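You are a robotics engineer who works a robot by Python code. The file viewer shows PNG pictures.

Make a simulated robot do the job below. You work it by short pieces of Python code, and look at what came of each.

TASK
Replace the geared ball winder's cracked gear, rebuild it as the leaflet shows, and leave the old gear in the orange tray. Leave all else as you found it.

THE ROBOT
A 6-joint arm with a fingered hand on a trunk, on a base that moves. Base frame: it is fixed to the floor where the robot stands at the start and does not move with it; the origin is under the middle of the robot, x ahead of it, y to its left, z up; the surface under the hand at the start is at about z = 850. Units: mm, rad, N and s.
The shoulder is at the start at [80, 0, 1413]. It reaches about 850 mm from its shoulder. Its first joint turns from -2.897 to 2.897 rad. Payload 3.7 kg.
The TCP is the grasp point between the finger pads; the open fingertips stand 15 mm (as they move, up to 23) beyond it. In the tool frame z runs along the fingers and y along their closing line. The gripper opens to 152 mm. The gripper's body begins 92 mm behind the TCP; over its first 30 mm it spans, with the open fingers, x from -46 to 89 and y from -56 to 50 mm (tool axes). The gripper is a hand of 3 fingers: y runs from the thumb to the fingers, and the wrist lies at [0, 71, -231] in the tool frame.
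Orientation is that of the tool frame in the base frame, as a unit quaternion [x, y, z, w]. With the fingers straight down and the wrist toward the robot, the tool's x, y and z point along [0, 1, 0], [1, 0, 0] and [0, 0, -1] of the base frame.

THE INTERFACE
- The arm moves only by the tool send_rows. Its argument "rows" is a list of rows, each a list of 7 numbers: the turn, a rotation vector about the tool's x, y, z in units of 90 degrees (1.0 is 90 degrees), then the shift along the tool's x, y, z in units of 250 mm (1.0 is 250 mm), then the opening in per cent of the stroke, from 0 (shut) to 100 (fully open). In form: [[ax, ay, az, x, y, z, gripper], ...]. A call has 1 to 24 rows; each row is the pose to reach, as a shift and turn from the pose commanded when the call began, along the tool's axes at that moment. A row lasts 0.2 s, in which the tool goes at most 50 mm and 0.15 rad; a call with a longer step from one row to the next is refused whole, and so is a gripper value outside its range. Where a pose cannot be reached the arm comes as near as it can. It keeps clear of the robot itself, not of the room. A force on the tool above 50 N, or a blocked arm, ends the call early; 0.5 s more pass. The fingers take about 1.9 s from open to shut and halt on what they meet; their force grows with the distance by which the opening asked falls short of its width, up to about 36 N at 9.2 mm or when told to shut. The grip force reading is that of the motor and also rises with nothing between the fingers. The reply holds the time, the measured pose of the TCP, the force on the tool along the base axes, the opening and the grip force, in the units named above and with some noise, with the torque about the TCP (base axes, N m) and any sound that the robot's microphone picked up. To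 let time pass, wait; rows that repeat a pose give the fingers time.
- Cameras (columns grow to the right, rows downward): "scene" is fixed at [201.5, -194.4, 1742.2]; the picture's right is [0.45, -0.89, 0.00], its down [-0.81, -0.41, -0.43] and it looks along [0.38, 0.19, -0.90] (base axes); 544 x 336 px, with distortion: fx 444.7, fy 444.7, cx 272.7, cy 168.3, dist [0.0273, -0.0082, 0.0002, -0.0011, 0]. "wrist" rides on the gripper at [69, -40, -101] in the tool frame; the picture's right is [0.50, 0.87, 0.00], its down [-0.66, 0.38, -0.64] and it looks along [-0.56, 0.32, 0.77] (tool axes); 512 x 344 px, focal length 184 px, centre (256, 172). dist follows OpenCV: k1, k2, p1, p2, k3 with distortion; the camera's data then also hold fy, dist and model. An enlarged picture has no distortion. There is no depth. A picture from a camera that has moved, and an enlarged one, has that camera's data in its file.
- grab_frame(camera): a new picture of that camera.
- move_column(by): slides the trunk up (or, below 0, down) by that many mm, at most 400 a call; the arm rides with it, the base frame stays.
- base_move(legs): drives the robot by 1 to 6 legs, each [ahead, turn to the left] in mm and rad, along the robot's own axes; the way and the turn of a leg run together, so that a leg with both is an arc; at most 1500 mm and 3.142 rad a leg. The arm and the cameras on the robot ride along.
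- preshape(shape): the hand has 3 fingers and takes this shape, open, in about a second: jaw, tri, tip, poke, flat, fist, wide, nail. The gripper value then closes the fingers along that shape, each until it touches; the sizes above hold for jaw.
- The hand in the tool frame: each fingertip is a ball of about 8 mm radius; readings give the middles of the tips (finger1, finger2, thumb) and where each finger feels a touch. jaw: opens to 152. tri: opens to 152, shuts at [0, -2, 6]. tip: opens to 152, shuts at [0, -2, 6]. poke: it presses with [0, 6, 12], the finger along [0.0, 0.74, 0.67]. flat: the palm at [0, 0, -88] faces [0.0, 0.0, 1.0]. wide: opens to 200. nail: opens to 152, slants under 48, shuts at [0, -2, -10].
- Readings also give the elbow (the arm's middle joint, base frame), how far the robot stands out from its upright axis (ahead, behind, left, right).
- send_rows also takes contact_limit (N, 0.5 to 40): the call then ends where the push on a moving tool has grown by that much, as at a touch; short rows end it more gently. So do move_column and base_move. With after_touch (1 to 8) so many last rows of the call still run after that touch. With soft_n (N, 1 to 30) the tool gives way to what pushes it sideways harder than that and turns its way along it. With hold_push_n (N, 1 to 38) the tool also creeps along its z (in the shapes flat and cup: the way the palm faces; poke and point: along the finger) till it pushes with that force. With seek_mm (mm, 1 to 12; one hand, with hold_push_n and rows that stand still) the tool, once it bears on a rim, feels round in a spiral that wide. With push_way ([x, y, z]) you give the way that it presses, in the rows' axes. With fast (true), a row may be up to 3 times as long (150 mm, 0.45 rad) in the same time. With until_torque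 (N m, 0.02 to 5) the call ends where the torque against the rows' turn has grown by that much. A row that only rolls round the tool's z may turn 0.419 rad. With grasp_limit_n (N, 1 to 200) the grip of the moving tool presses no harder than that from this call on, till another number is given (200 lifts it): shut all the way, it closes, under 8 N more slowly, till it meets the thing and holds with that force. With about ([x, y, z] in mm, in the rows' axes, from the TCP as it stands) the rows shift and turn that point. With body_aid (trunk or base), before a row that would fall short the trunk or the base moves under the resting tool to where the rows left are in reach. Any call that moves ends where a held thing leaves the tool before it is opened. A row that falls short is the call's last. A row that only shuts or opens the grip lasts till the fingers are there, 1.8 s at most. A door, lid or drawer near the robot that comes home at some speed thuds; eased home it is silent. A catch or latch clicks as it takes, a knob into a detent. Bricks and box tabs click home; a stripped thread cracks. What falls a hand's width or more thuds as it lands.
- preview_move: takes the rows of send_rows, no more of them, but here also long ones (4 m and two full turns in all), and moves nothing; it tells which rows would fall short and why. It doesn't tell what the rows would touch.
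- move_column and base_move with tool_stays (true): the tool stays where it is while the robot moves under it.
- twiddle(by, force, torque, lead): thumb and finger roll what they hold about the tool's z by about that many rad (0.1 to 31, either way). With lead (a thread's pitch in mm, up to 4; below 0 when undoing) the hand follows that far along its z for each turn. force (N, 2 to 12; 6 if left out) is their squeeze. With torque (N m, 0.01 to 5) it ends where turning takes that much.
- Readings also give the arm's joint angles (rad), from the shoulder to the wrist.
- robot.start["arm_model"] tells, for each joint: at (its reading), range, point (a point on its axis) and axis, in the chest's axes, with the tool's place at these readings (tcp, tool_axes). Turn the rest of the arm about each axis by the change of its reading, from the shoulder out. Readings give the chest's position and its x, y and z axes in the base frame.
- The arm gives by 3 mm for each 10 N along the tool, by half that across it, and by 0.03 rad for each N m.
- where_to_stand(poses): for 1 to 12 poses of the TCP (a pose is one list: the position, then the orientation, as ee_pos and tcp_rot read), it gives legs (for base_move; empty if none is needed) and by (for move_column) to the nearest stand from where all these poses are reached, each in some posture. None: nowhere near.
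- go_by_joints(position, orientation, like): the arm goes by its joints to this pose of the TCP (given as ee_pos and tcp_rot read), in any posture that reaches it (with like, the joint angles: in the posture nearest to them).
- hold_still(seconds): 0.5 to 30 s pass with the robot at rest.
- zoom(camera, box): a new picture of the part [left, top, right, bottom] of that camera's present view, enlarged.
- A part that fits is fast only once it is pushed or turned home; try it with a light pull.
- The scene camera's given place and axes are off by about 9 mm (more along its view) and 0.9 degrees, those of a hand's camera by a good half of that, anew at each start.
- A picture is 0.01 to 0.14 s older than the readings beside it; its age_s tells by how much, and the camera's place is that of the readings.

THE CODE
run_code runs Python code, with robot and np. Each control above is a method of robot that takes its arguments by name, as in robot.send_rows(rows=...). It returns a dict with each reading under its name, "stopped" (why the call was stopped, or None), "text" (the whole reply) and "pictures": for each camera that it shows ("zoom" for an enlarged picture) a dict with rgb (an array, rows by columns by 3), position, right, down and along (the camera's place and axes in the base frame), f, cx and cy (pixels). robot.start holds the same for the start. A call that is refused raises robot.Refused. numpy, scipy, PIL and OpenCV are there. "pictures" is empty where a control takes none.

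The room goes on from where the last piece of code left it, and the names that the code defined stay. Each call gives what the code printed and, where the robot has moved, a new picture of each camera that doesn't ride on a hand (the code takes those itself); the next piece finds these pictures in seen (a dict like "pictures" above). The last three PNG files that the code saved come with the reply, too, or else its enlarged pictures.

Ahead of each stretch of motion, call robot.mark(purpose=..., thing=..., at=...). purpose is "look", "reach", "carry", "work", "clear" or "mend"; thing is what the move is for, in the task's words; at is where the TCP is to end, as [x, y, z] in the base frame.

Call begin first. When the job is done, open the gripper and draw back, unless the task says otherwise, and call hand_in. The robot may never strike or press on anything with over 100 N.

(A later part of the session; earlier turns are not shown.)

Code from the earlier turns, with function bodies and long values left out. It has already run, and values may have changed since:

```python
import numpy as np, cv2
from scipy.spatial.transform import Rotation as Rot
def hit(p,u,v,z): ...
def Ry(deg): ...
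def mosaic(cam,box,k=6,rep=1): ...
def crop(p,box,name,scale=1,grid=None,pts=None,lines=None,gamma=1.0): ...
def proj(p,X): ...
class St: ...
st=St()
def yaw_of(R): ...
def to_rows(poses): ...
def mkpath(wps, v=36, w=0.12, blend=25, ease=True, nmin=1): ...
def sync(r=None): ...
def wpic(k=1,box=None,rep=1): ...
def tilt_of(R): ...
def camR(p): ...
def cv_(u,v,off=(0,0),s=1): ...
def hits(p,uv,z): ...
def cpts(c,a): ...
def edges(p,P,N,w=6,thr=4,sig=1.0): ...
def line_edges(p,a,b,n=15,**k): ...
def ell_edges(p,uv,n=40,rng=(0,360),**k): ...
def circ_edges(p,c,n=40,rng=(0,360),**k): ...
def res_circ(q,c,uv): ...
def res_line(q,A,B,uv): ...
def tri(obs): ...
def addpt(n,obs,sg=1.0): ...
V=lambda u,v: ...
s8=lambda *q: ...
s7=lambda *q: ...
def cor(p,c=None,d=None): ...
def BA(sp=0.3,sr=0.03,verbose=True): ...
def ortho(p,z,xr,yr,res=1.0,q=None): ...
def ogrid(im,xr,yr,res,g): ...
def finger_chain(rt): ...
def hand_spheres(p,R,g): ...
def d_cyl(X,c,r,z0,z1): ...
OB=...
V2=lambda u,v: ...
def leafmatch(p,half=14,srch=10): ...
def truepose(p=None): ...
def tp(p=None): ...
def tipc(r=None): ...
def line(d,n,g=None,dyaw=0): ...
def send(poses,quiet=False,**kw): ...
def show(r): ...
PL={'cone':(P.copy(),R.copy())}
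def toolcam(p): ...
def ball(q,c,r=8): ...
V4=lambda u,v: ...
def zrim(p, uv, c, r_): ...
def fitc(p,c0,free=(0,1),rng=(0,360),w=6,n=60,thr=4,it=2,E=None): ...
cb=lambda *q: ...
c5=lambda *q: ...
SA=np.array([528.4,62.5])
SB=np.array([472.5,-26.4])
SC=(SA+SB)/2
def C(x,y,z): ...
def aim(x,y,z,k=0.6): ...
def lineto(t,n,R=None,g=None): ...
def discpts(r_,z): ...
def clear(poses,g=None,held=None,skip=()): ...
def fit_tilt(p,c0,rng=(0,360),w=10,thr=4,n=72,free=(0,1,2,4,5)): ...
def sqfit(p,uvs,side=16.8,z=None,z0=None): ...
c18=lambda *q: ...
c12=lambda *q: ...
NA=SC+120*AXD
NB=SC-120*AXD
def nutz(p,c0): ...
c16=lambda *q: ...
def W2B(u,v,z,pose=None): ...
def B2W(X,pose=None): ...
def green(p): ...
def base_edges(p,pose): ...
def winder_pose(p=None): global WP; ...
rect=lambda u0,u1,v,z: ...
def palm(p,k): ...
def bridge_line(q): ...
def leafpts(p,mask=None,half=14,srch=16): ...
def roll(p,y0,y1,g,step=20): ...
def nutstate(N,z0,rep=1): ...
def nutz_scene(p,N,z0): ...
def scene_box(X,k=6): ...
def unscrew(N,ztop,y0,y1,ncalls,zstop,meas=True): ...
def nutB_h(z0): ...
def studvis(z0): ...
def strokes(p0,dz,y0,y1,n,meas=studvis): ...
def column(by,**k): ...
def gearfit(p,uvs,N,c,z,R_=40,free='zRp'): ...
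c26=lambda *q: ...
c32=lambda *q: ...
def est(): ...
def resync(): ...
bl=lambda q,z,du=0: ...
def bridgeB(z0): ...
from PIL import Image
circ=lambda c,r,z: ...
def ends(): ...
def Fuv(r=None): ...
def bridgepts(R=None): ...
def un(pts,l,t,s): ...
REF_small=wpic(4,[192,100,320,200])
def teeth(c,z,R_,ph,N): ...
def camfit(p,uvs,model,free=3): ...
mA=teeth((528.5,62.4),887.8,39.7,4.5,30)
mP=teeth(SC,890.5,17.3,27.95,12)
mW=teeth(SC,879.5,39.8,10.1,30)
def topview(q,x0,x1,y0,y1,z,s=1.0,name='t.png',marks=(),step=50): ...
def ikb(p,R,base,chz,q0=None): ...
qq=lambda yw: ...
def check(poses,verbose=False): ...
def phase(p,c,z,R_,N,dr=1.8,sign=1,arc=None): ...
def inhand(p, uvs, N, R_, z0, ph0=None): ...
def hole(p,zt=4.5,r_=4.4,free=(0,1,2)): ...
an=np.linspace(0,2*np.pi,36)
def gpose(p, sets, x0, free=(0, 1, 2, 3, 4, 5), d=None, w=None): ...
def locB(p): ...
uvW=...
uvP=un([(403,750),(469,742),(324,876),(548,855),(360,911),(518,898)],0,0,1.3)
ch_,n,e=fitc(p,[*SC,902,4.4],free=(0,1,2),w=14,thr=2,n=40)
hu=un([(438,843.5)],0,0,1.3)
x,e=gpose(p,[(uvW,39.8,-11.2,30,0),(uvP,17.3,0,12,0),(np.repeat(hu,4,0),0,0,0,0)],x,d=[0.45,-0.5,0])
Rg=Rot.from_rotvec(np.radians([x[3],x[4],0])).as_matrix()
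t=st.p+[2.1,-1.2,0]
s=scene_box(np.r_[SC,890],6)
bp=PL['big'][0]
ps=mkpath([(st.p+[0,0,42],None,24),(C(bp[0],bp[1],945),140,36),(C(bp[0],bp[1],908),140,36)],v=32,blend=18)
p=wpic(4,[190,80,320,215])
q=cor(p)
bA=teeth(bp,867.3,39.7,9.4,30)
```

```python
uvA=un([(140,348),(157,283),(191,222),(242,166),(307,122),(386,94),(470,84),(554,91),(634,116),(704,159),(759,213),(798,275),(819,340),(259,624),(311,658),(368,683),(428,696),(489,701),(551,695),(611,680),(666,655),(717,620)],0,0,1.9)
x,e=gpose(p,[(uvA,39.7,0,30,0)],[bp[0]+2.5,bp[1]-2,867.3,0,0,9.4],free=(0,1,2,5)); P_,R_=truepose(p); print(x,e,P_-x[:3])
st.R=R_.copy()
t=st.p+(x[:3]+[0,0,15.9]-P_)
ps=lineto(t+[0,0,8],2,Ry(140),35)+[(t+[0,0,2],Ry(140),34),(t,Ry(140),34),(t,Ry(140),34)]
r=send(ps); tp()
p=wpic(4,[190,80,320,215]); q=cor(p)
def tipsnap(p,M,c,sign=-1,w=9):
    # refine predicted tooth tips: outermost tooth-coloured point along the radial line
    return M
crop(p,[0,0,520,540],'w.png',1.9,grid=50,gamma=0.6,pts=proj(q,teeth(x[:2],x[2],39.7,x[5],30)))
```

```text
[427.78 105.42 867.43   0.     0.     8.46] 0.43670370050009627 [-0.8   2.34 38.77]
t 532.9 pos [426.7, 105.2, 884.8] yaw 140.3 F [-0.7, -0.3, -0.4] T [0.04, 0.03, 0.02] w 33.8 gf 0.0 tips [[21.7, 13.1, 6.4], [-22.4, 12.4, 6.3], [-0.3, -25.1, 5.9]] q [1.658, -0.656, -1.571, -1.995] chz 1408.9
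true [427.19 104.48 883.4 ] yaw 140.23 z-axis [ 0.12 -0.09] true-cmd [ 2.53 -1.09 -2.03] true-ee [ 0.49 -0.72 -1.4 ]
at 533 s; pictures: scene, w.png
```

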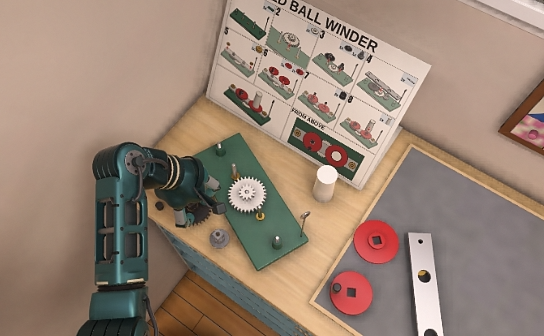

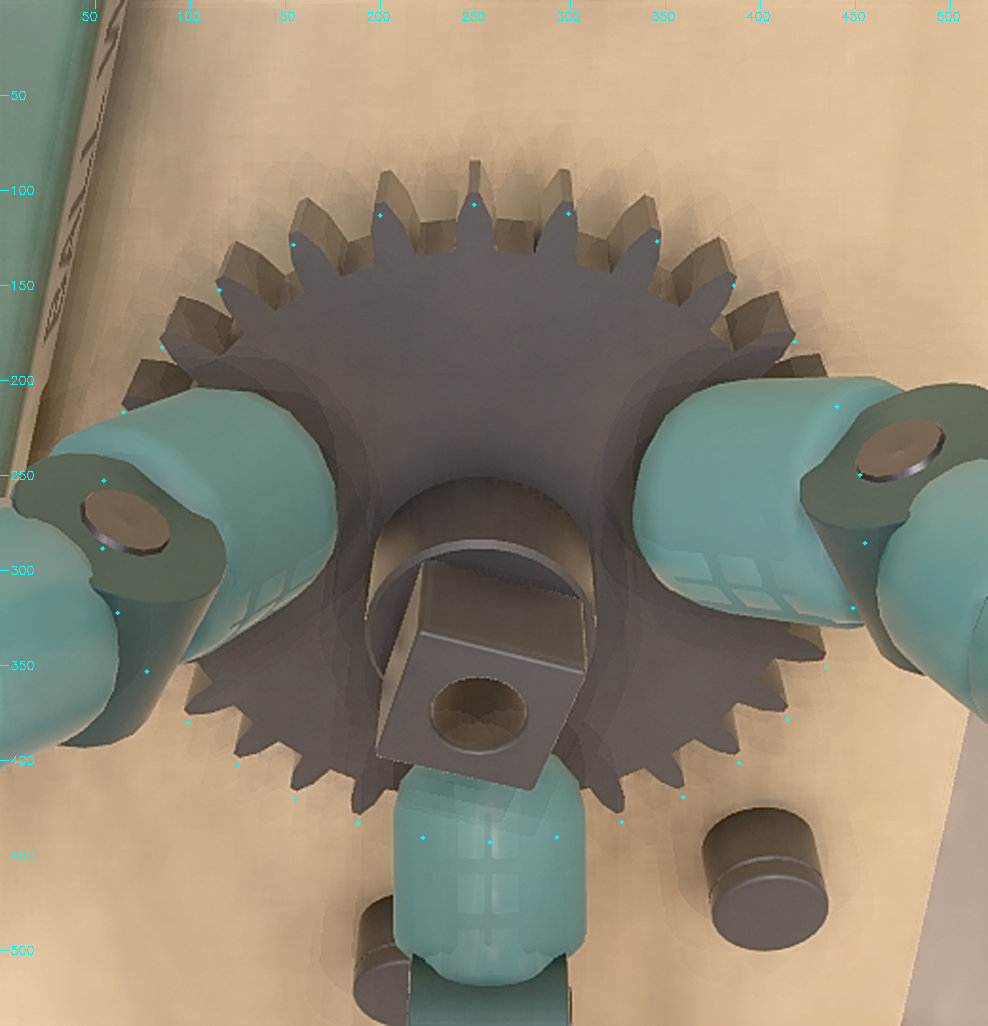

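```python
r=send([(st.p,st.R,0)]*3,grasp_limit_n=9)
robot.mark(purpose='carry',thing='big black gear',at=[*SA,903.3])
BIAS=np.array([2.0,0.2,-0.8])
ps=mkpath([(st.p+[0,0,30],None,0),(C(455,92,968),138,0),(C(*SA,968),135.4,0),(C(*SA,960),135.4,0)],v=28,blend=14)
held=np.r_[np.c_[40*np.cos(an),40*np.sin(an),np.full(36,24.)],np.c_[10*np.cos(an),10*np.sin(an),np.full(36,33.)]]
OB.pop('bigP'); OB['studA']=lambda X:np.minimum(d_cyl(X,NA,4,860,911),d_cyl(X,NA,10,860,891)); OB['base']=lambda X:np.where((np.abs(B2W(X[:,:2])[:,0])<165)&(np.abs(B2W(X[:,:2])[:,1])<65),X[:,2]-866,99) if False else np.full(len(X),99.)
clear(ps,g=17,held=held); check(ps)
r=send(ps); tp()
p=wpic(4,[170,0,345,215]); q=cor(p); P_,R_=truepose(p)
crop(p,[0,0,700,860],'w.png',1.3,grid=50,gamma=0.7,pts=np.r_[proj(q,mW),proj(q,mP),proj(q,teeth(P_,P_[2]-15.7,39.7,3.85,30))])
s=scene_box(np.r_[SA,920],5); q=cor(s); crop(s,[0,0,544,336],'s.png',2,gamma=0.7,pts=proj(q,teeth(SA,P_[2]-15.7,39.7,3.85,30)),lines=[proj(q,circ(SA,4,921))])
```

```text
t 534.5 pos [426.8, 105.3, 884.7] yaw 140.3 F [0.4, -0.6, 0.5] T [0.01, 0.0, -0.01] w 17.2 gf 6.2 tips [[15.1, 9.4, 6.5], [-15.4, 9.4, 6.8], [0.0, -17.6, 6.4]] q [1.658, -0.656, -1.569, -1.993] chz 1408.9
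   | mean force: [-0.05, 0.16, 0.07]
   | touch: [[9.4, 6.0, 5.5], [-9.9, 5.3, 6.9], [-1.1, -10.4, 5.6]]
clear {'shaftA': 7, 'smallP': 26, 'studA': 34, 'base': 39}
rows 8 ik err 0.0 q5min -1.76 q6min -2.19 q3min 1.53
t 536.6 pos [528.8, 62.4, 960.6] yaw 135.8 F [-0.3, 0.1, 0.1] T [0.0, 0.0, 0.0] w 17.2 gf 6.7 tips [[15.1, 9.4, 6.5], [-14.9, 8.2, 6.8], [0.0, -17.6, 6.4]] q [1.52, -0.613, -1.621, -2.175] chz 1408.9
   | touch: [[8.6, 6.2, 5.5], [-9.5, 4.7, 5.3], [-1.2, -11.5, 5.9]]
true [526.71  63.73 960.09] yaw 135.75 z-axis [-0.33  0.22] true-cmd [ 0.31  1.43 -0.71] true-ee [-2.09  1.33 -0.51]
at 537 s; pictures: scene, w.png, s.png
```

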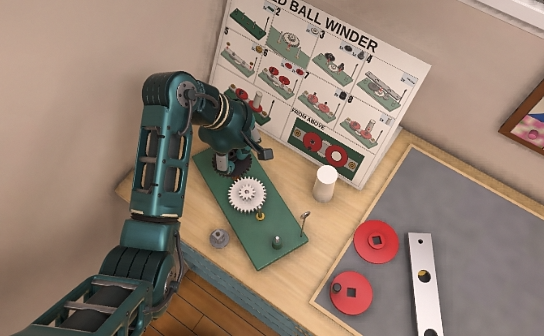

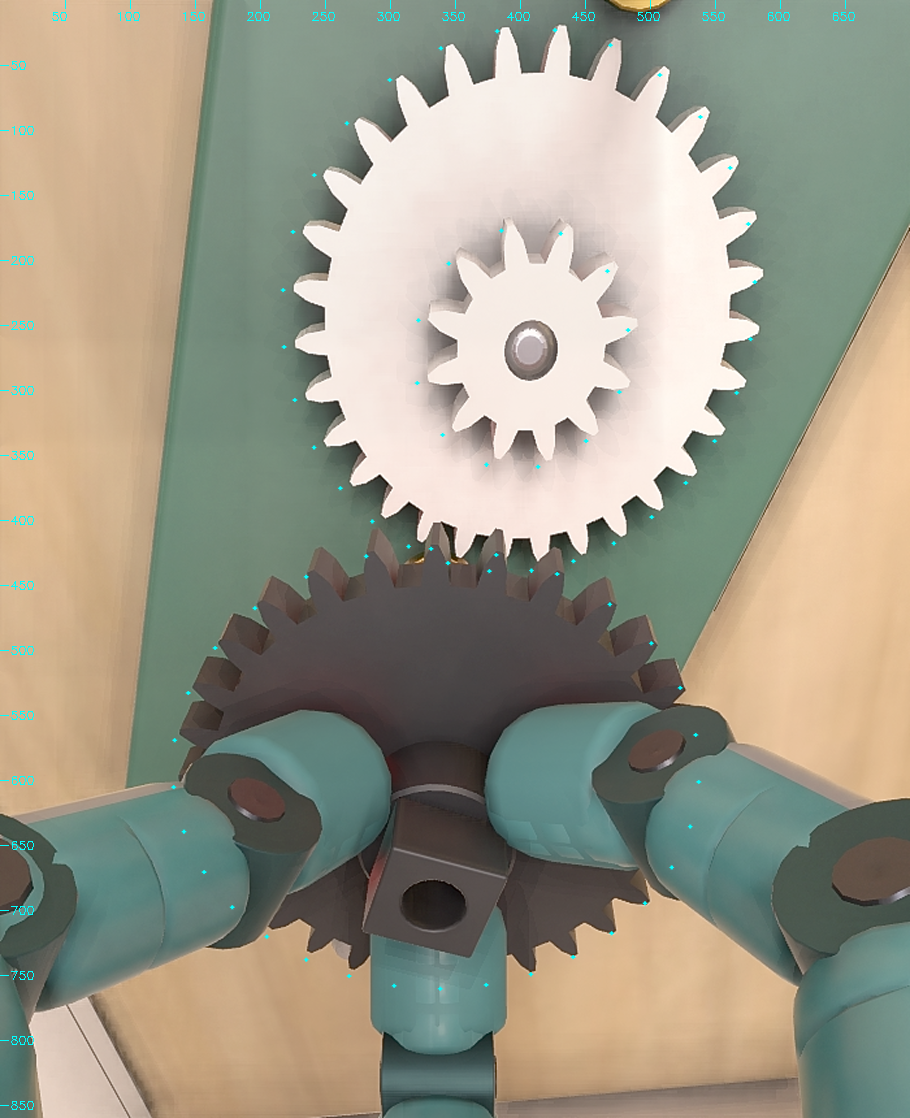

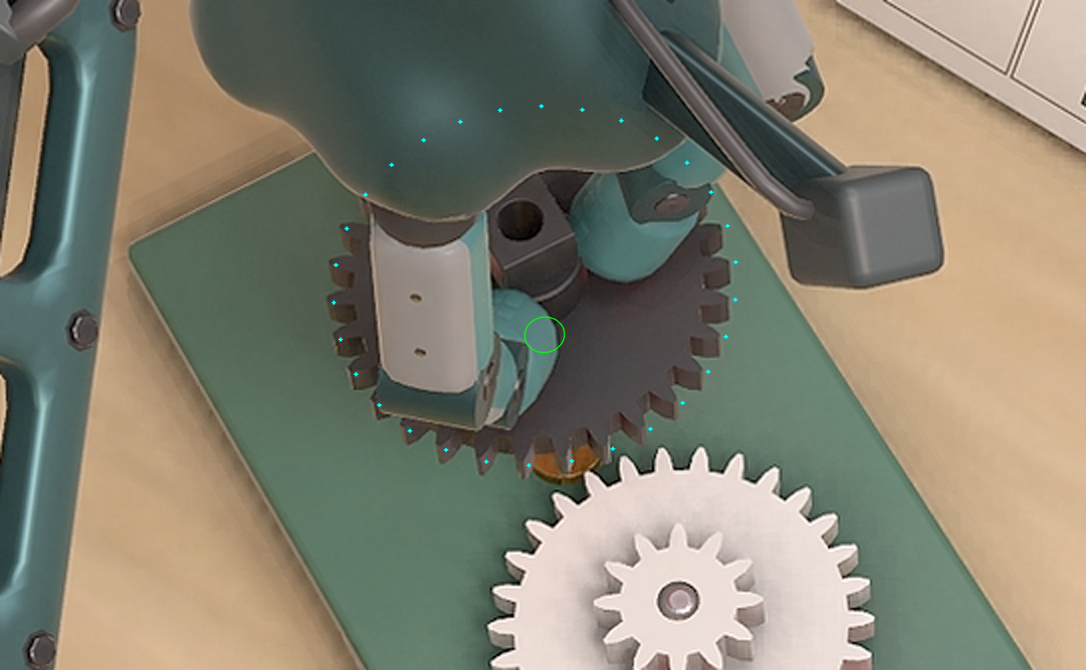

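```python
uvW=un([(294,286),(303,230),(325,171),(356,120),(399,77),(450,45),(506,29),(563,27),(617,40),(667,69),(708,110),(738,160),(756,216),(763,273),(759,329),(745,383),(723,432),(694,474),(660,508),(624,535),(584,554),(543,562),(296,343),(307,396),(326,443),(352,484),(384,516)],0,0,1.3)
uvP=un([(428,317),(429,379),(455,429),(498,459),(548,460),(596,432),(629,384),(637,323),(617,267),(570,228),(508,224),(459,255)],0,0,1.3)
xw,e=gpose(p,[(uvW,39.8,-11.1,30,0),(uvP,17.3,0,12,0)],[*SC,890.5,0,0,57.85],free=(0,1,2,5)); print('white',xw-[*SC,0,0,0,0],e)
cs,n,e=fitc(p,[xw[0],xw[1],890.5,2.4],free=(0,1,3),w=3,thr=2,n=30); print('shaftC',cs-[*SC,0,0],n,e)
d=np.r_[SC,890.5]-xw[:3]
uvA=un([(179,737),(192,686),(220,642),(260,605),(311,573),(373,553),(436,546),(500,551),(560,571),(613,601),(657,640),(684,688),(310,950),(353,968),(533,970),(576,953),(616,929),(648,900)],0,0,1.3)
uvS=un([(388,852),(503,877),(471,956),(362,931)],0,0,1.3)
hu=un([(433.5,904.5)],0,0,1.3)
x,e=gpose(p,[(uvA,39.7,0,30,6),(uvS,10.9,23.9,4,45),(np.repeat(hu,4,0),0,23.9,0,0)],[*(P_[:2]+d[:2]),P_[2]-15.7,0,0,57.85],d=d); print('black',x-[*SA,0,0,0,0],e)
Rg=Rot.from_rotvec(np.radians([x[3],x[4],0])).as_matrix(); print('bottom',x[:3]+Rg@[0,0,-16.8]-[*SA,0],'TCP',P_+d)
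uvs=un([(340,228),(329,265),(327,302),(334,339),(349,374),(372,405),(402,430),(439,449),(479,461),(522,464),(565,459),(606,448),(644,429),(676,402),(702,371),(719,336),(728,298),(728,261),(721,225)],0,0,2)
print('scene',gpose(s,[(uvs,39.7,0,30,6)],[*x],free=(0,1,5))[0]-[*SA,0,0,0,0])
```

```text
white [ -1.88   0.01 888.42   0.     0.    58.74] 0.7358256840154567
shaftC [ -1.82  -0.14 890.5    2.5 ] 24 0.38426293969668285
black [ -0.39   1.17 945.51  -0.22   1.84  58.  ] 1.2937033884253752
bottom [ -0.93   1.1  928.72] TCP [528.59  63.72 962.18]
scene [ -1.24   0.7  945.51  -0.22   1.84  58.17]
at 537 s; pictures: none, as the robot has not moved
```

```python
t=st.p+[0.9,-0.8,0]
zs=np.r_[2,4,6,8,10,13,17,22,27,32,37,42,45,47,49,51,53,55,57,58.5,60,61.5]
r=send([(t+[0,0,-z],st.R,0) for z in zs],contact_limit=3); tp(); Fuv()
p=wpic(4,[170,0,345,215]); q=cor(p); P_,R_=truepose(p)
crop(p,[0,100,700,860],'w.png',1.3,grid=50,gamma=0.7,pts=np.r_[proj(q,mW),proj(q,mP),proj(q,mA)])
s=scene_box(np.r_[SA,890],5); q=cor(s); crop(s,[0,0,544,336],'s.png',2,gamma=0.7,pts=proj(q,mA))
```

```text
t 541.2 pos [527.6, 61.3, 904.8] yaw 135.8 F [0.3, -0.2, 0.8] T [0.0, -0.02, 0.01] w 16.4 gf 8.6 tips [[15.1, 9.4, 6.5], [-14.4, 7.5, 4.8], [0.0, -16.7, 6.2]] q [1.361, -0.614, -1.459, -2.065] chz 1408.8
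   | touch: [[8.8, 5.5, 6.4], [-9.6, 4.8, 6.9], [-1.0, -11.1, 5.8]]
   | stopped in row 21: the force on the tool changed by as much as was asked; the commanded pose now lies on the row's line, as far along as the tool got
true [528.6   61.52 903.96] yaw 135.74 z-axis [-0.12  0.22] true-cmd [ 1.3   0.02 -0.84] true-ee [ 1.    0.22 -0.84]
Fuvz [-0.01 -0.36  0.8 ] Tuvz [-0.02 -0.01  0.01]
at 541 s; pictures: scene, w.png, s.png
```

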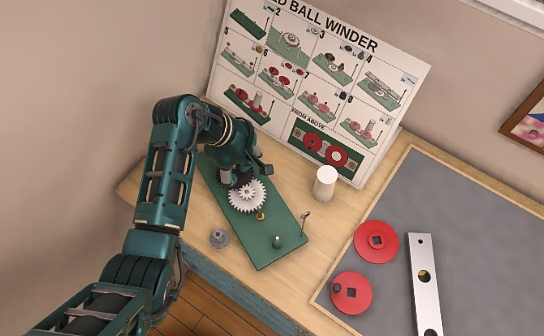

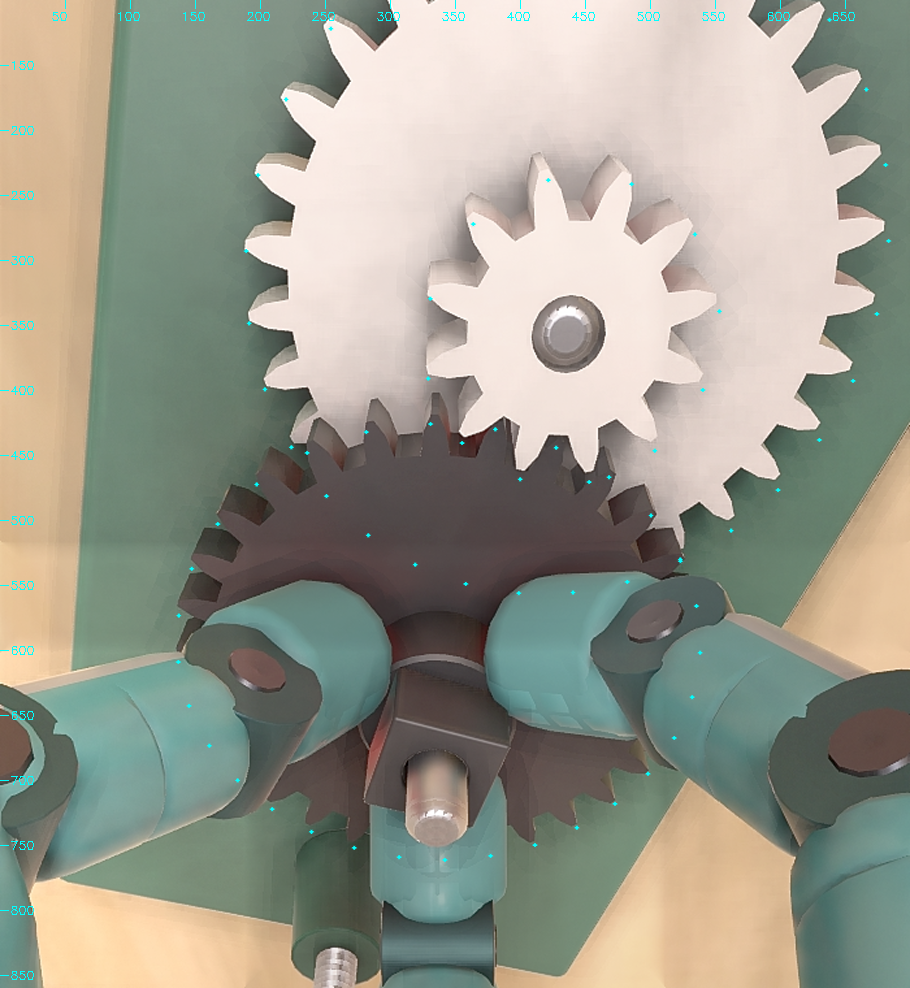

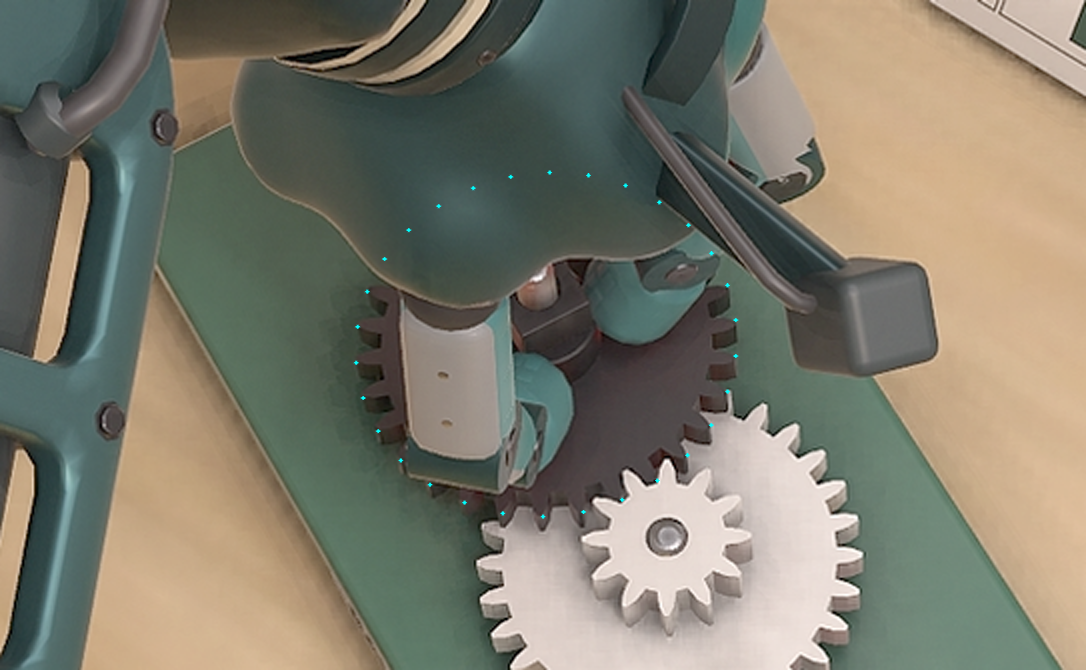

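```python
robot.mark(purpose='clear',thing='big black gear',at=[*SA,950])
r=send([(st.p,st.R,35)],quiet=True)
robot.mark(purpose='reach',thing='small gear',at=[395.4,25.3,881])
sp=PL['small'][0]; BIAS=np.array([1.7,0.2,-0.6])
ps=mkpath([(st.p+[0,0,52],None,36),(C(sp[0],sp[1],950),137,38),(C(sp[0],sp[1],906),137,38)],v=32,blend=18); check(ps); clear(ps)
r=send(ps); tp()
p=wpic(5,[205,95,307,200]); q=cor(p)
crop(p,[0,0,510,525],'w.png',1.9,grid=50,gamma=0.8,lines=[proj(q,circ(sp,20,863.8))])
s=mosaic('scene',[205,140,296,232],k=6); q=cor(s); crop(s,[0,0,546,552],'s.png',1.9,gamma=0.7,pts=np.r_[proj(q,mA),proj(q,mW)])
print(phase(s,SC,879.5,39.8,30,arc=(180,360)))
```

```text
rows 9 ik err 0.0 q5min -1.74 q6min -2.25 q3min 1.40
clear {'shaftB': 29, 'shaftA': 13, 'smallP': 9, 'studA': 23, 'base': 39}
t 544.8 pos [394.8, 26.3, 906.6] yaw 137.3 F [-0.1, 0.2, 0.6] T [0.0, 0.03, 0.03] w 36.6 gf 0.2 tips [[22.6, 12.8, 5.3], [-23.0, 14.2, 6.1], [0.3, -27.6, 6.6]] q [1.944, -0.616, -1.606, -2.164] chz 1408.9
true [395.9   26.48 906.19] yaw 137.36 z-axis [0.   0.07] true-cmd [ 2.19  1.27 -0.41] true-ee [ 1.1   0.18 -0.41]
(np.float64(9.94539435880161), np.float64(32.39654713859608))
at 545 s; pictures: scene, w.png, s.png
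```

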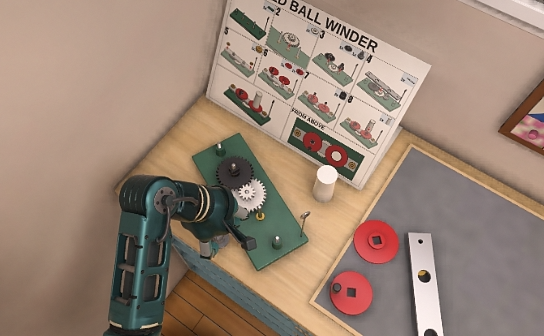

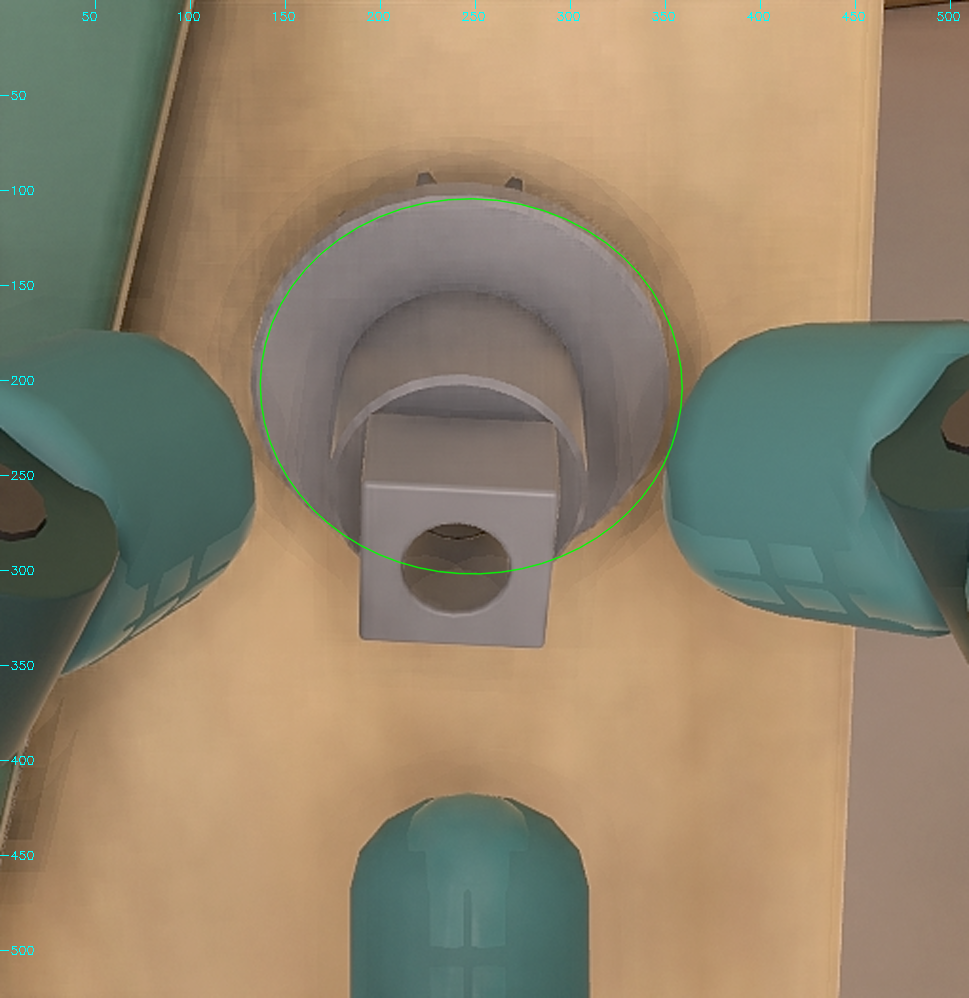

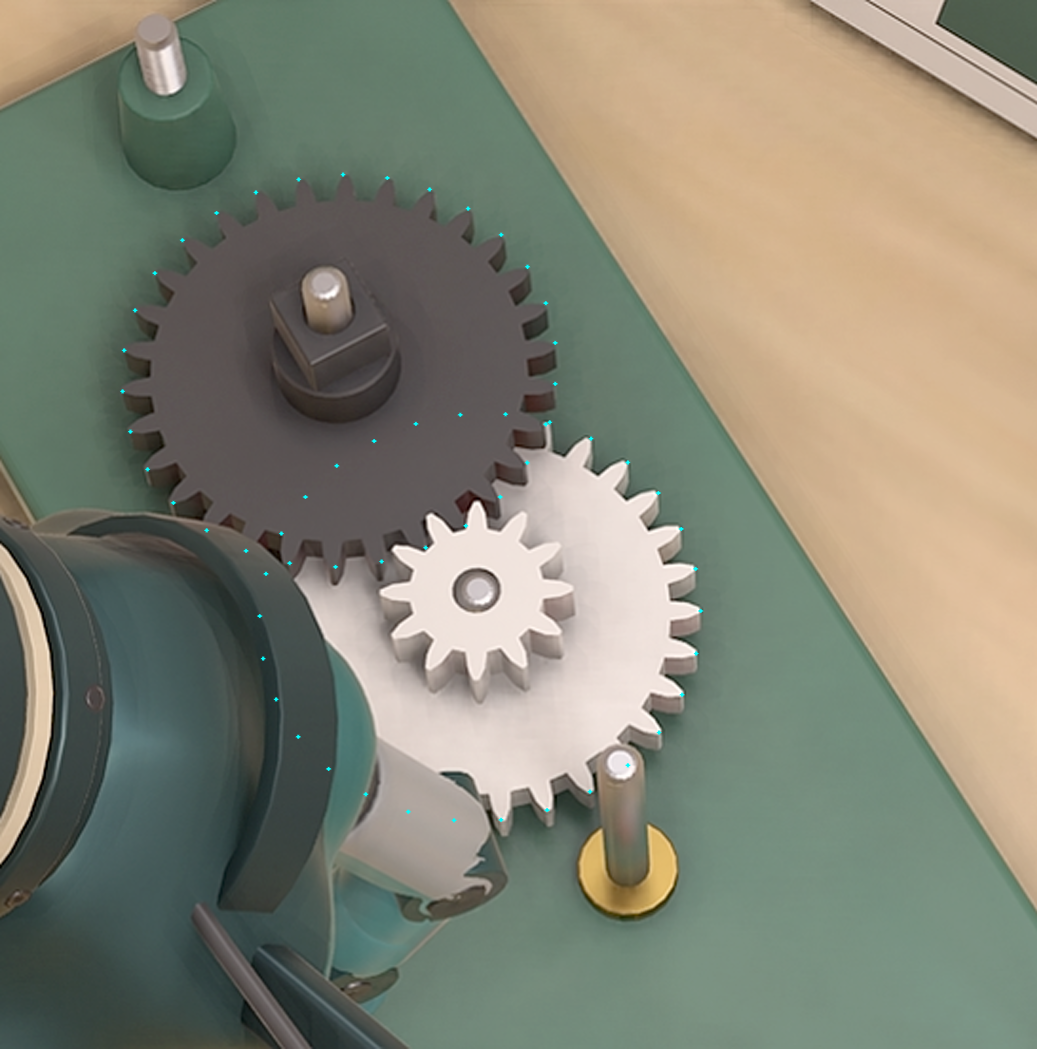

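```python
uvS=un([(362,484),(558,492),(546,648),(359,639)],0,0,1.9)
xs,e=sqfit(p,uvS,side=15.5,z0=891.5); P_,R_=truepose(p); print(xs,e,P_)
cf,n,e=fitc(p,[xs[0],xs[1],863.8,20],free=(0,1,2),w=5,thr=1.5,n=60); print(cf,n,e)
t=st.p+(np.r_[xs[:2],xs[2]-11.2]-P_)
ps=lineto(t+[0,0,8],2,None,36)+[(t+[0,0,2],st.R,35),(t,st.R,35),(t,st.R,35),(t,st.R,0),(t,st.R,0),(t,st.R,0)]
r=send(ps,grasp_limit_n=9); tp()
p=wpic(4,[192,100,320,200])
Image.fromarray(np.hstack([REF_small['rgb'],p['rgb']])).save('w.png')
```

```text
[395.99  23.82 893.72  74.01] 0.9321643664469548 [395.9   26.48 906.19]
[396.09  23.76 863.91  20.  ] 45 0.8630543803184627
t 547.4 pos [395.7, 20.7, 880.9] yaw 137.3 F [-0.4, -0.9, -0.4] T [-0.04, 0.02, -0.04] w 17.8 gf 9.0 tips [[14.2, 8.1, 5.7], [-16.1, 8.0, 6.3], [0.5, -14.8, 6.1]] q [1.869, -0.613, -1.52, -2.121] chz 1408.9
   | mean force: [0.01, 0.19, 0.26]
   | touch: [[10.3, 4.4, 6.0], [-10.6, 6.1, 5.8], [0.1, -10.1, 6.0]]
true [394.72  21.18 880.54] yaw 137.26 z-axis [-0.07 -0.03] true-cmd [ 0.92 -1.38 -2.39] true-ee [-0.98  0.48 -0.36]
at 547 s; pictures: scene, w.png
```

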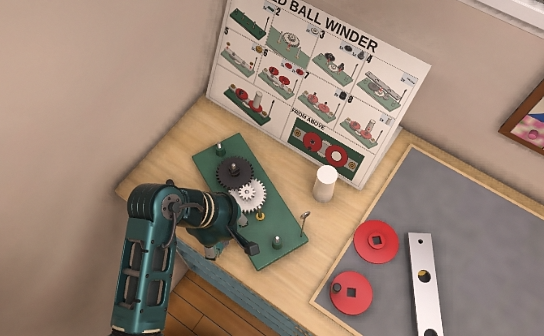

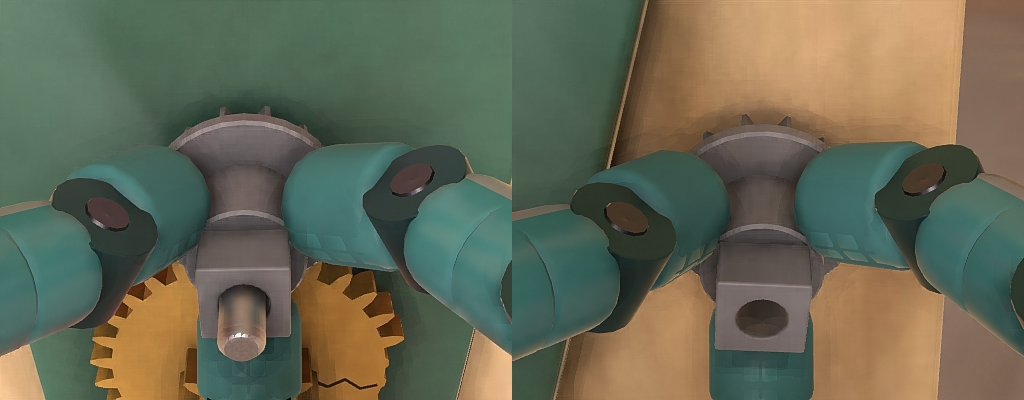

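```python
robot.mark(purpose='carry',thing='small gear',at=[*SB,901])
OB.pop('smallP'); OB.pop('base')
ps=mkpath([(st.p+[0,0,35],None,0),(C(425,5,965),130,0),(C(*SB,966),121,0),(C(*SB,958),121,0)],v=28,blend=14)
held=np.r_[np.c_[20*np.cos(an),20*np.sin(an),np.full(36,20.)],np.c_[17*np.cos(an),17*np.sin(an),np.full(36,30.5)]]
clear(ps,g=17,held=held); check(ps)
r=send(ps); tp()
p=wpic(4,[170,0,345,215]); q=cor(p); P_,R_=truepose(p)
crop(p,[0,0,700,860],'w.png',1.3,grid=50,gamma=0.9,pts=np.r_[proj(q,mW)],lines=[proj(q,circ(SB,8.8,870.5)),proj(q,circ(NB,2.6,910.5))])
s=scene_box(np.r_[SB,920],6); q=cor(s); crop(s,[0,0,544,336],'s.png',2,gamma=0.8,lines=[proj(q,circ(SB,20,P_[2]-17)),proj(q,circ(SB,4,921))])
```

```text
clear {'guide': 42, 'shaftB': 11}
rows 8 ik err 0.0 q5min -1.79 q6min -2.24 q3min 1.80
t 549.3 pos [471.9, -26.6, 958.3] yaw 121.6 F [0.7, -0.2, -0.4] T [-0.01, -0.01, -0.01] w 17.8 gf 8.6 tips [[14.2, 8.1, 5.7], [-16.1, 8.0, 6.3], [0.5, -14.8, 6.1]] q [1.789, -0.651, -1.747, -2.168] chz 1408.9
   | touch: [[10.3, 5.1, 6.6], [-12.4, 6.0, 6.2], [0.1, -9.9, 6.6]]
true [472.91 -25.64 956.31] yaw 121.45 z-axis [-0.36  0.28] true-cmd [ 2.11  0.96 -2.29] true-ee [ 1.01  0.96 -1.99]
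at 549 s; pictures: scene, w.png, s.png
```

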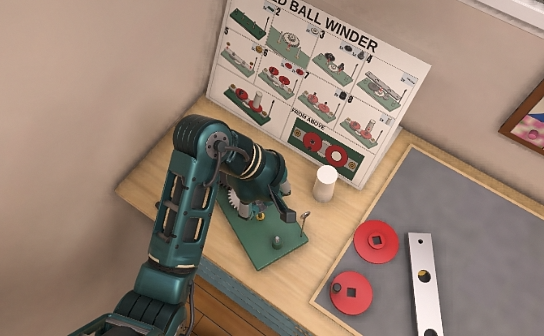

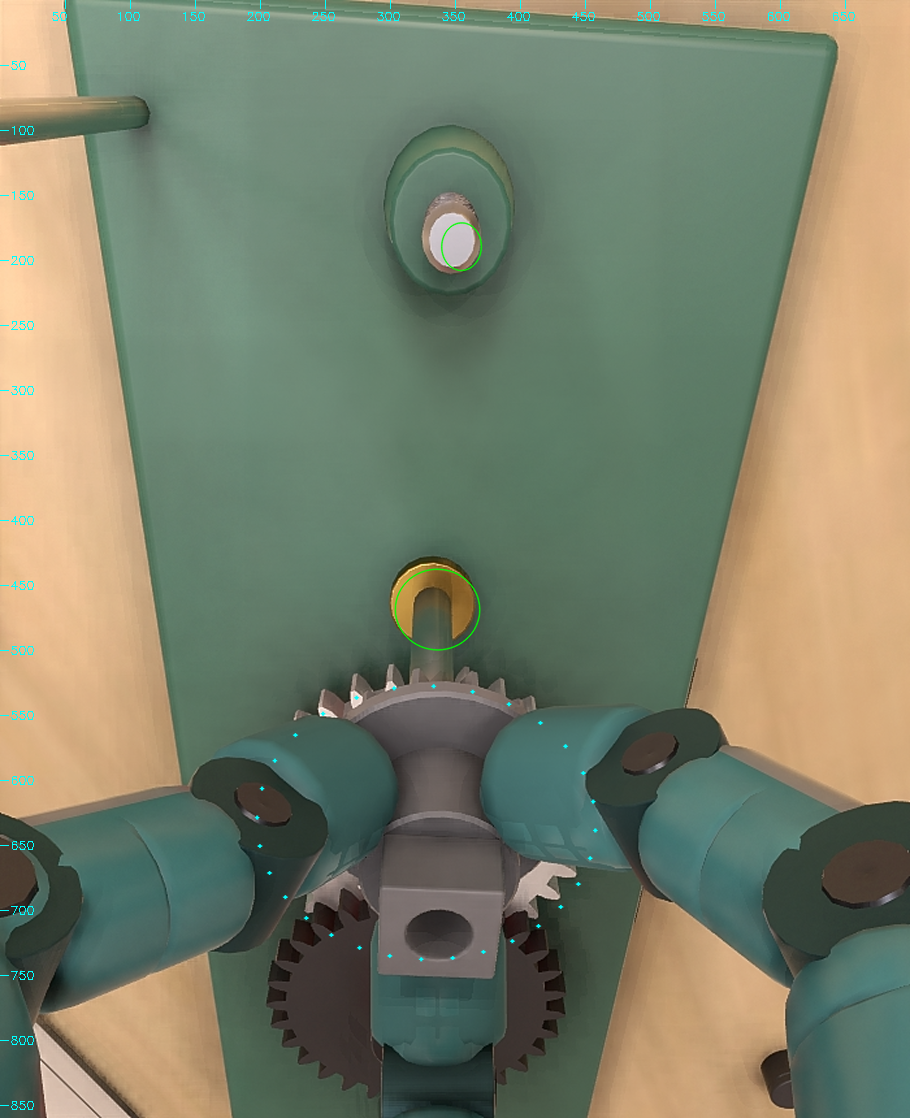

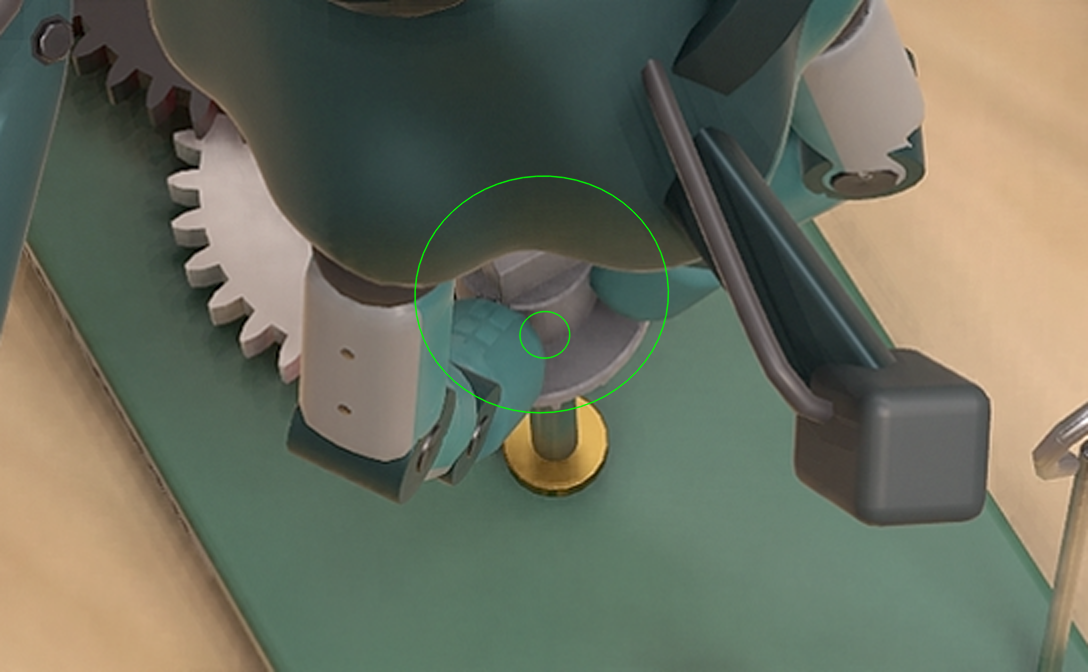

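```python
cz,n,e=fitc(s,[*SB,870.5,8.8],free=(2,3),w=5,thr=3,n=50,rng=(130,330)); print('collar scene',cz,n,e)
cc,n,e=fitc(p,[SB[0]+0.5,SB[1]-1,870.5,8.8],free=(0,1,3),w=4,thr=3,n=50,rng=(140,340)); print('collar wrist',cc-[*SB,0,0],n,e)
cn,n,e=fitc(p,[NB[0]+0.7,NB[1]-1,910.5,3.0],free=(0,1,3),w=4,thr=3,n=30); print('studB',cn-[*NB,0,0],n,e)
cp_,n,e=fitc(p,[NB[0]+0.7,NB[1]-1,891,9.0],free=(0,1,3),w=6,thr=1.5,n=50); print('postB',cp_-[*NB,0,0],n,e)
uvA=un([(267,990),(268,1013),(277,1035),(294,1058),(316,1076),(343,1089),(565,1010),(560,1034),(547,1055),(526,1071)],0,0,1.3)
mA2=teeth(SA,887.8,39.7,4.3,30)
print(camfit(p,uvA,mA2))
d=np.r_[-(cn[:2]-NB),0]
for dz in (0,1,2,3):
    q=cor(p,d=np.r_[d[:2],dz,0,0,0]); print(dz,'collar',hit(q,*proj(cor(p),cc[:3])[0],870.5)[:2]-SB,'blk',(proj(q,mA2)[np.linalg.norm(uvA[:,None]-proj(q,mA2)[None],axis=2).argmin(1)]-uvA).mean(0))
uvS=un([(382,884),(503,890),(496,978),(378,972)],0,0,1.3); xs,e=sqfit(p,uvS,side=15.5,z0=967); print(xs,e,P_)
ch_,n,e=fitc(p,[xs[0],xs[1],xs[2],4.4],free=(0,1,2),w=4,thr=2,n=40); print('bore',ch_,n,e)
cf,n,e=fitc(p,[xs[0],xs[1],P_[2]-16,20],free=(0,1),w=3,thr=1.5,n=100,rng=(205,275)); print('flange',cf,n,e)
cf,n,e=fitc(s,[SB[0],SB[1]+2,P_[2]-16,20],free=(0,1),w=4,thr=1.5,n=100,rng=(200,275)); print('flange scene',cf,n,e)
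```

```text
collar scene [472.5  -26.4  871.56   9.04] 24 0.3715209067273999
collar wrist [  0.17  -1.78 870.5    8.66] 27 0.0985811305324107
studB [  0.74  -1.24 910.5    2.95] 30 0.09203493343172911
postB [  0.82  -1.24 891.     8.33] 50 0.17098270301841556
(array([0.02, 0.81, 1.  ]), 3.0093010784596204)
0 collar [-0.58 -0.53] blk [-2.39  1.66]
1 collar [-0.36 -0.16] blk [-2.29 -0.48]
2 collar [-0.14  0.21] blk [-1.3  -1.11]
3 collar [0.08 0.58] blk [-0.84  0.08]
[472.25 -25.52 969.41  57.63] 1.7214757214055112 [472.91 -25.64 956.31]
bore [472.67 -25.13 969.11   4.4 ] 40 0.245669599449307
numpy/_core/fromnumeric.py:3860: RuntimeWarning: Mean of empty slice.
  return _methods._mean(a, axis=axis, dtype=dtype,
numpy/_core/_methods.py:144: RuntimeWarning: invalid value encountered in scalar divide
  ret = ret.dtype.type(ret / rcount)
flange [472.25 -25.52 940.31  20.  ] 0 nan
flange scene [471.82 -24.23 940.31  20.  ] 16 0.23811827502506822
at 549 s; pictures: none, as the robot has not moved
```

```python
t=st.p+[0.8,-1.9,0]
zs=np.r_[1,2.5,4,6,8,10,13,17,22,27,32,37,42,45,47,49,51,53,55,57,58.5,60,61.5]
r=send([(t+[0,0,-z],st.R,0) for z in zs],contact_limit=3); tp(); Fuv()
p=wpic(4,[192,100,320,200])
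Image.fromarray(np.hstack([REF_small['rgb'],p['rgb']])).save('w.png')
s=scene_box(np.r_[SB,890],6); q=cor(s); crop(s,[0,0,544,336],'s.png',2,gamma=0.8,lines=[proj(q,circ(SB,20,883.8))],pts=proj(q,mW))
```

```text
t 554.6 pos [471.4, -28.2, 899.3] yaw 121.6 F [-0.8, -0.1, 0.4] T [-0.01, -0.02, 0.0] w 18.4 gf 9.4 tips [[14.2, 8.1, 5.7], [-16.4, 8.7, 5.4], [0.5, -15.7, 6.3]] q [1.63, -0.639, -1.58, -2.047] chz 1408.8
   | touch: [[10.2, 5.3, 6.2], [-10.9, 5.5, 5.2], [-0.7, -9.9, 5.6]]
   | stopped in row 23: the force on the tool changed by as much as was asked; the commanded pose now lies on the row's line, as far along as the tool got
true [472.27 -27.67 898.47] yaw 121.52 z-axis [-0.27  0.12] true-cmd [ 0.67  0.83 -0.81] true-ee [ 0.87  0.53 -0.83]
Fuvz [-0.51  0.62  0.4 ] Tuvz [-0.02 -0.    0.  ]
at 555 s; pictures: scene, w.png, s.png
```

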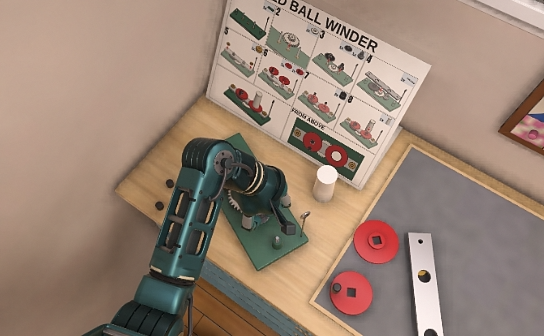

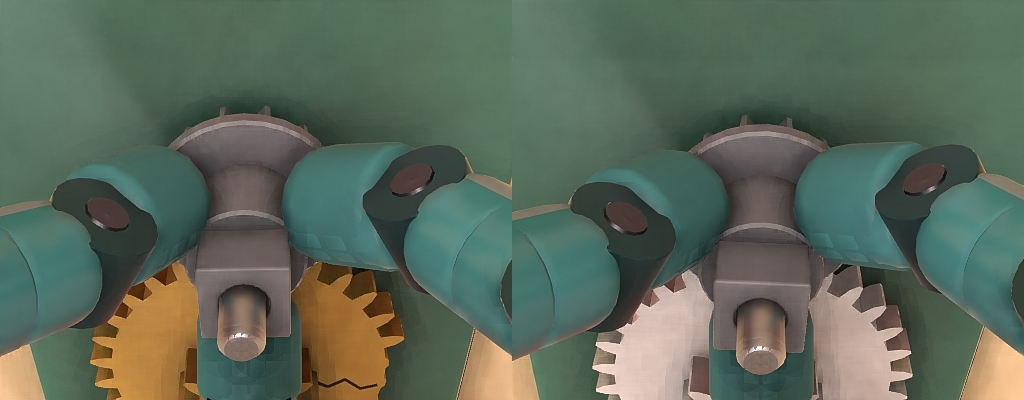

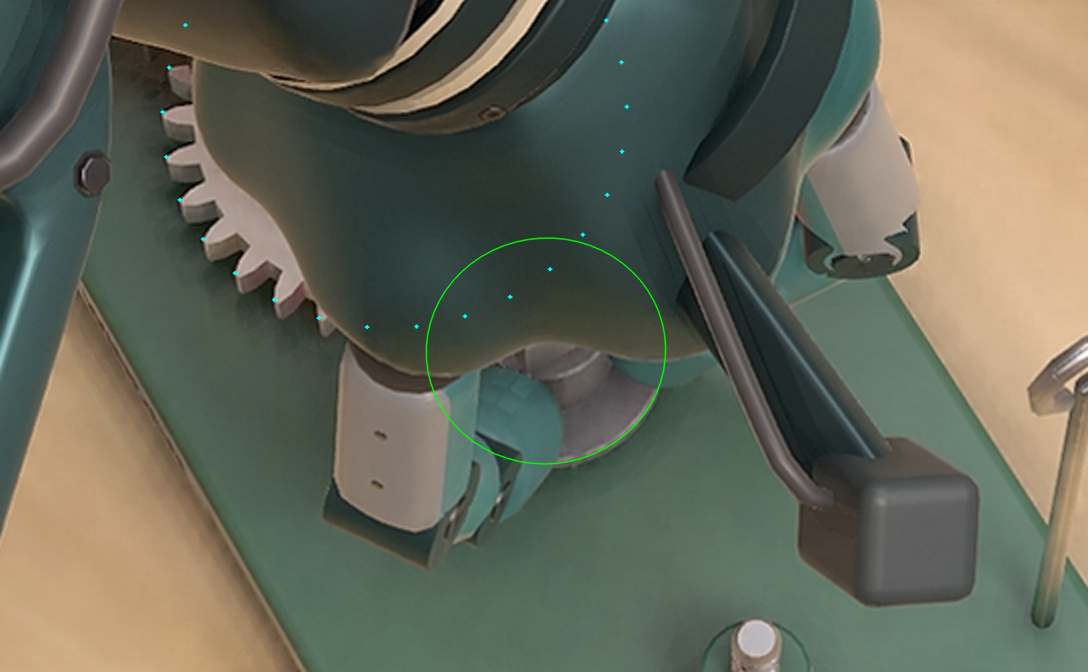

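```python
s=mosaic('scene',[395,225,470,336],k=6); q=cor(s)
c0_=np.array([456.5,-379.4]); dd=np.array([np.cos(np.radians(25.5)),np.sin(np.radians(25.5))])
h1,n,e=fitc(s,[*(c0_+120*dd),879.4,4.7],free=(0,1,3),w=14,thr=3,n=40); print(h1,n,e)
h2,n,e=fitc(s,[*(c0_+52.5*dd),879.4,12.25],free=(0,1,3),w=14,thr=3,n=60); print(h2,n,e)
crop(s,[0,0,450,666],'s.png',1.5,lines=[proj(q,circ(h1,h1[3],879.4)),proj(q,circ(h2,h2[3],879.4))])
v_=h1[:2]-h2[:2]; print(np.linalg.norm(v_),np.degrees(np.arctan2(v_[1],v_[0]))); v_/=np.linalg.norm(v_); print('centre',h2[:2]-52.5*v_)
```

```text
[-22418.96  20332.04    879.4   30904.94] 0 nan
[ 507.17 -360.15  879.4    12.19] 60 0.12582462113392617
30883.235982847407 137.93188910748455
centre [ 546.14 -395.32]
at 555 s; pictures: s.png
```

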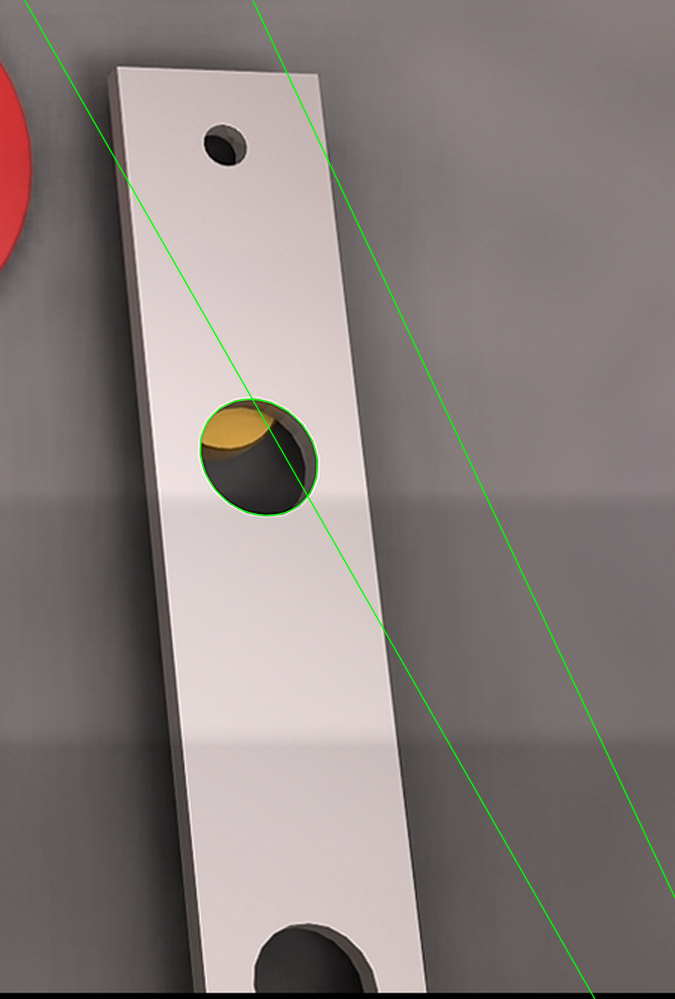

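```python
g1=hit(q,*un([(225,145)],0,0,1.5)[0],879.4)
h1,n,e=fitc(s,[*g1[:2],879.4,4.5],free=(0,1,3),w=4,thr=3,n=40); print(h1,n,e)
v_=h1[:2]-h2[:2]; th=np.degrees(np.arctan2(v_[1],v_[0])); print(np.linalg.norm(v_),th); v_/=np.linalg.norm(v_); cB=h2[:2]-52.5*v_; nB=np.array([-v_[1],v_[0]]); print('centre',cB)
tB=cB-3*v_+16.5*nB; print(tB)
robot.mark(purpose='clear',thing='small gear',at=[*SB,1030])
r=send([(st.p,st.R,35)],quiet=True)
robot.mark(purpose='reach',thing='bridge plate',at=[*tB,881.5])
ps=mkpath([(C(*SB,1036),None,40),(C(455,-220,1036),118,70),(C(*tB,960),th+90,88),(C(*tB,905),th+90,88)],v=38,blend=28); check(ps); clear(ps)
r=send(ps); tp()
p=wpic(4,[140,0,400,260]); q=cor(p)
crop(p,[0,0,1040,1040],'w.png',1,grid=100,lines=[proj(q,circ(cB+k*v_,r_,879.4)) for k,r_ in ((52.5,12.2),(-52.5,12.2),(120,4.5))])
G2=mosaic('scene',[185,125,315,275],k=6); Image.fromarray(G2['rgb']).save('s.png')
```

```text
[ 568.43 -331.41  879.4     4.59] 40 0.04956533349823759
67.66329963519807 25.12847603630413
centre [ 459.64 -382.44]
[ 449.92 -368.77]
rows 17 ik err 0.0 q5min -1.94 q6min -2.68 q3min 1.32
clear {'guide': 21, 'shaftB': 12, 'shaftA': 39}
t 559.7 pos [451.0, -367.4, 904.9] yaw 115.7 F [0.7, 0.1, -0.2] T [-0.03, -0.01, -0.02] w 87.5 gf 0.1 tips [[45.3, 25.5, 7.7], [-45.0, 26.2, 5.9], [-0.2, -52.4, 5.6]] q [1.318, -0.326, -1.154, -2.632] chz 1408.9
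true [ 452.11 -366.75  903.46] yaw 115.56 z-axis [-0.19  0.1 ] true-cmd [ 3.89  2.22 -2.14] true-ee [ 1.11  0.65 -1.44]
at 560 s; pictures: scene, w.png, s.png
```

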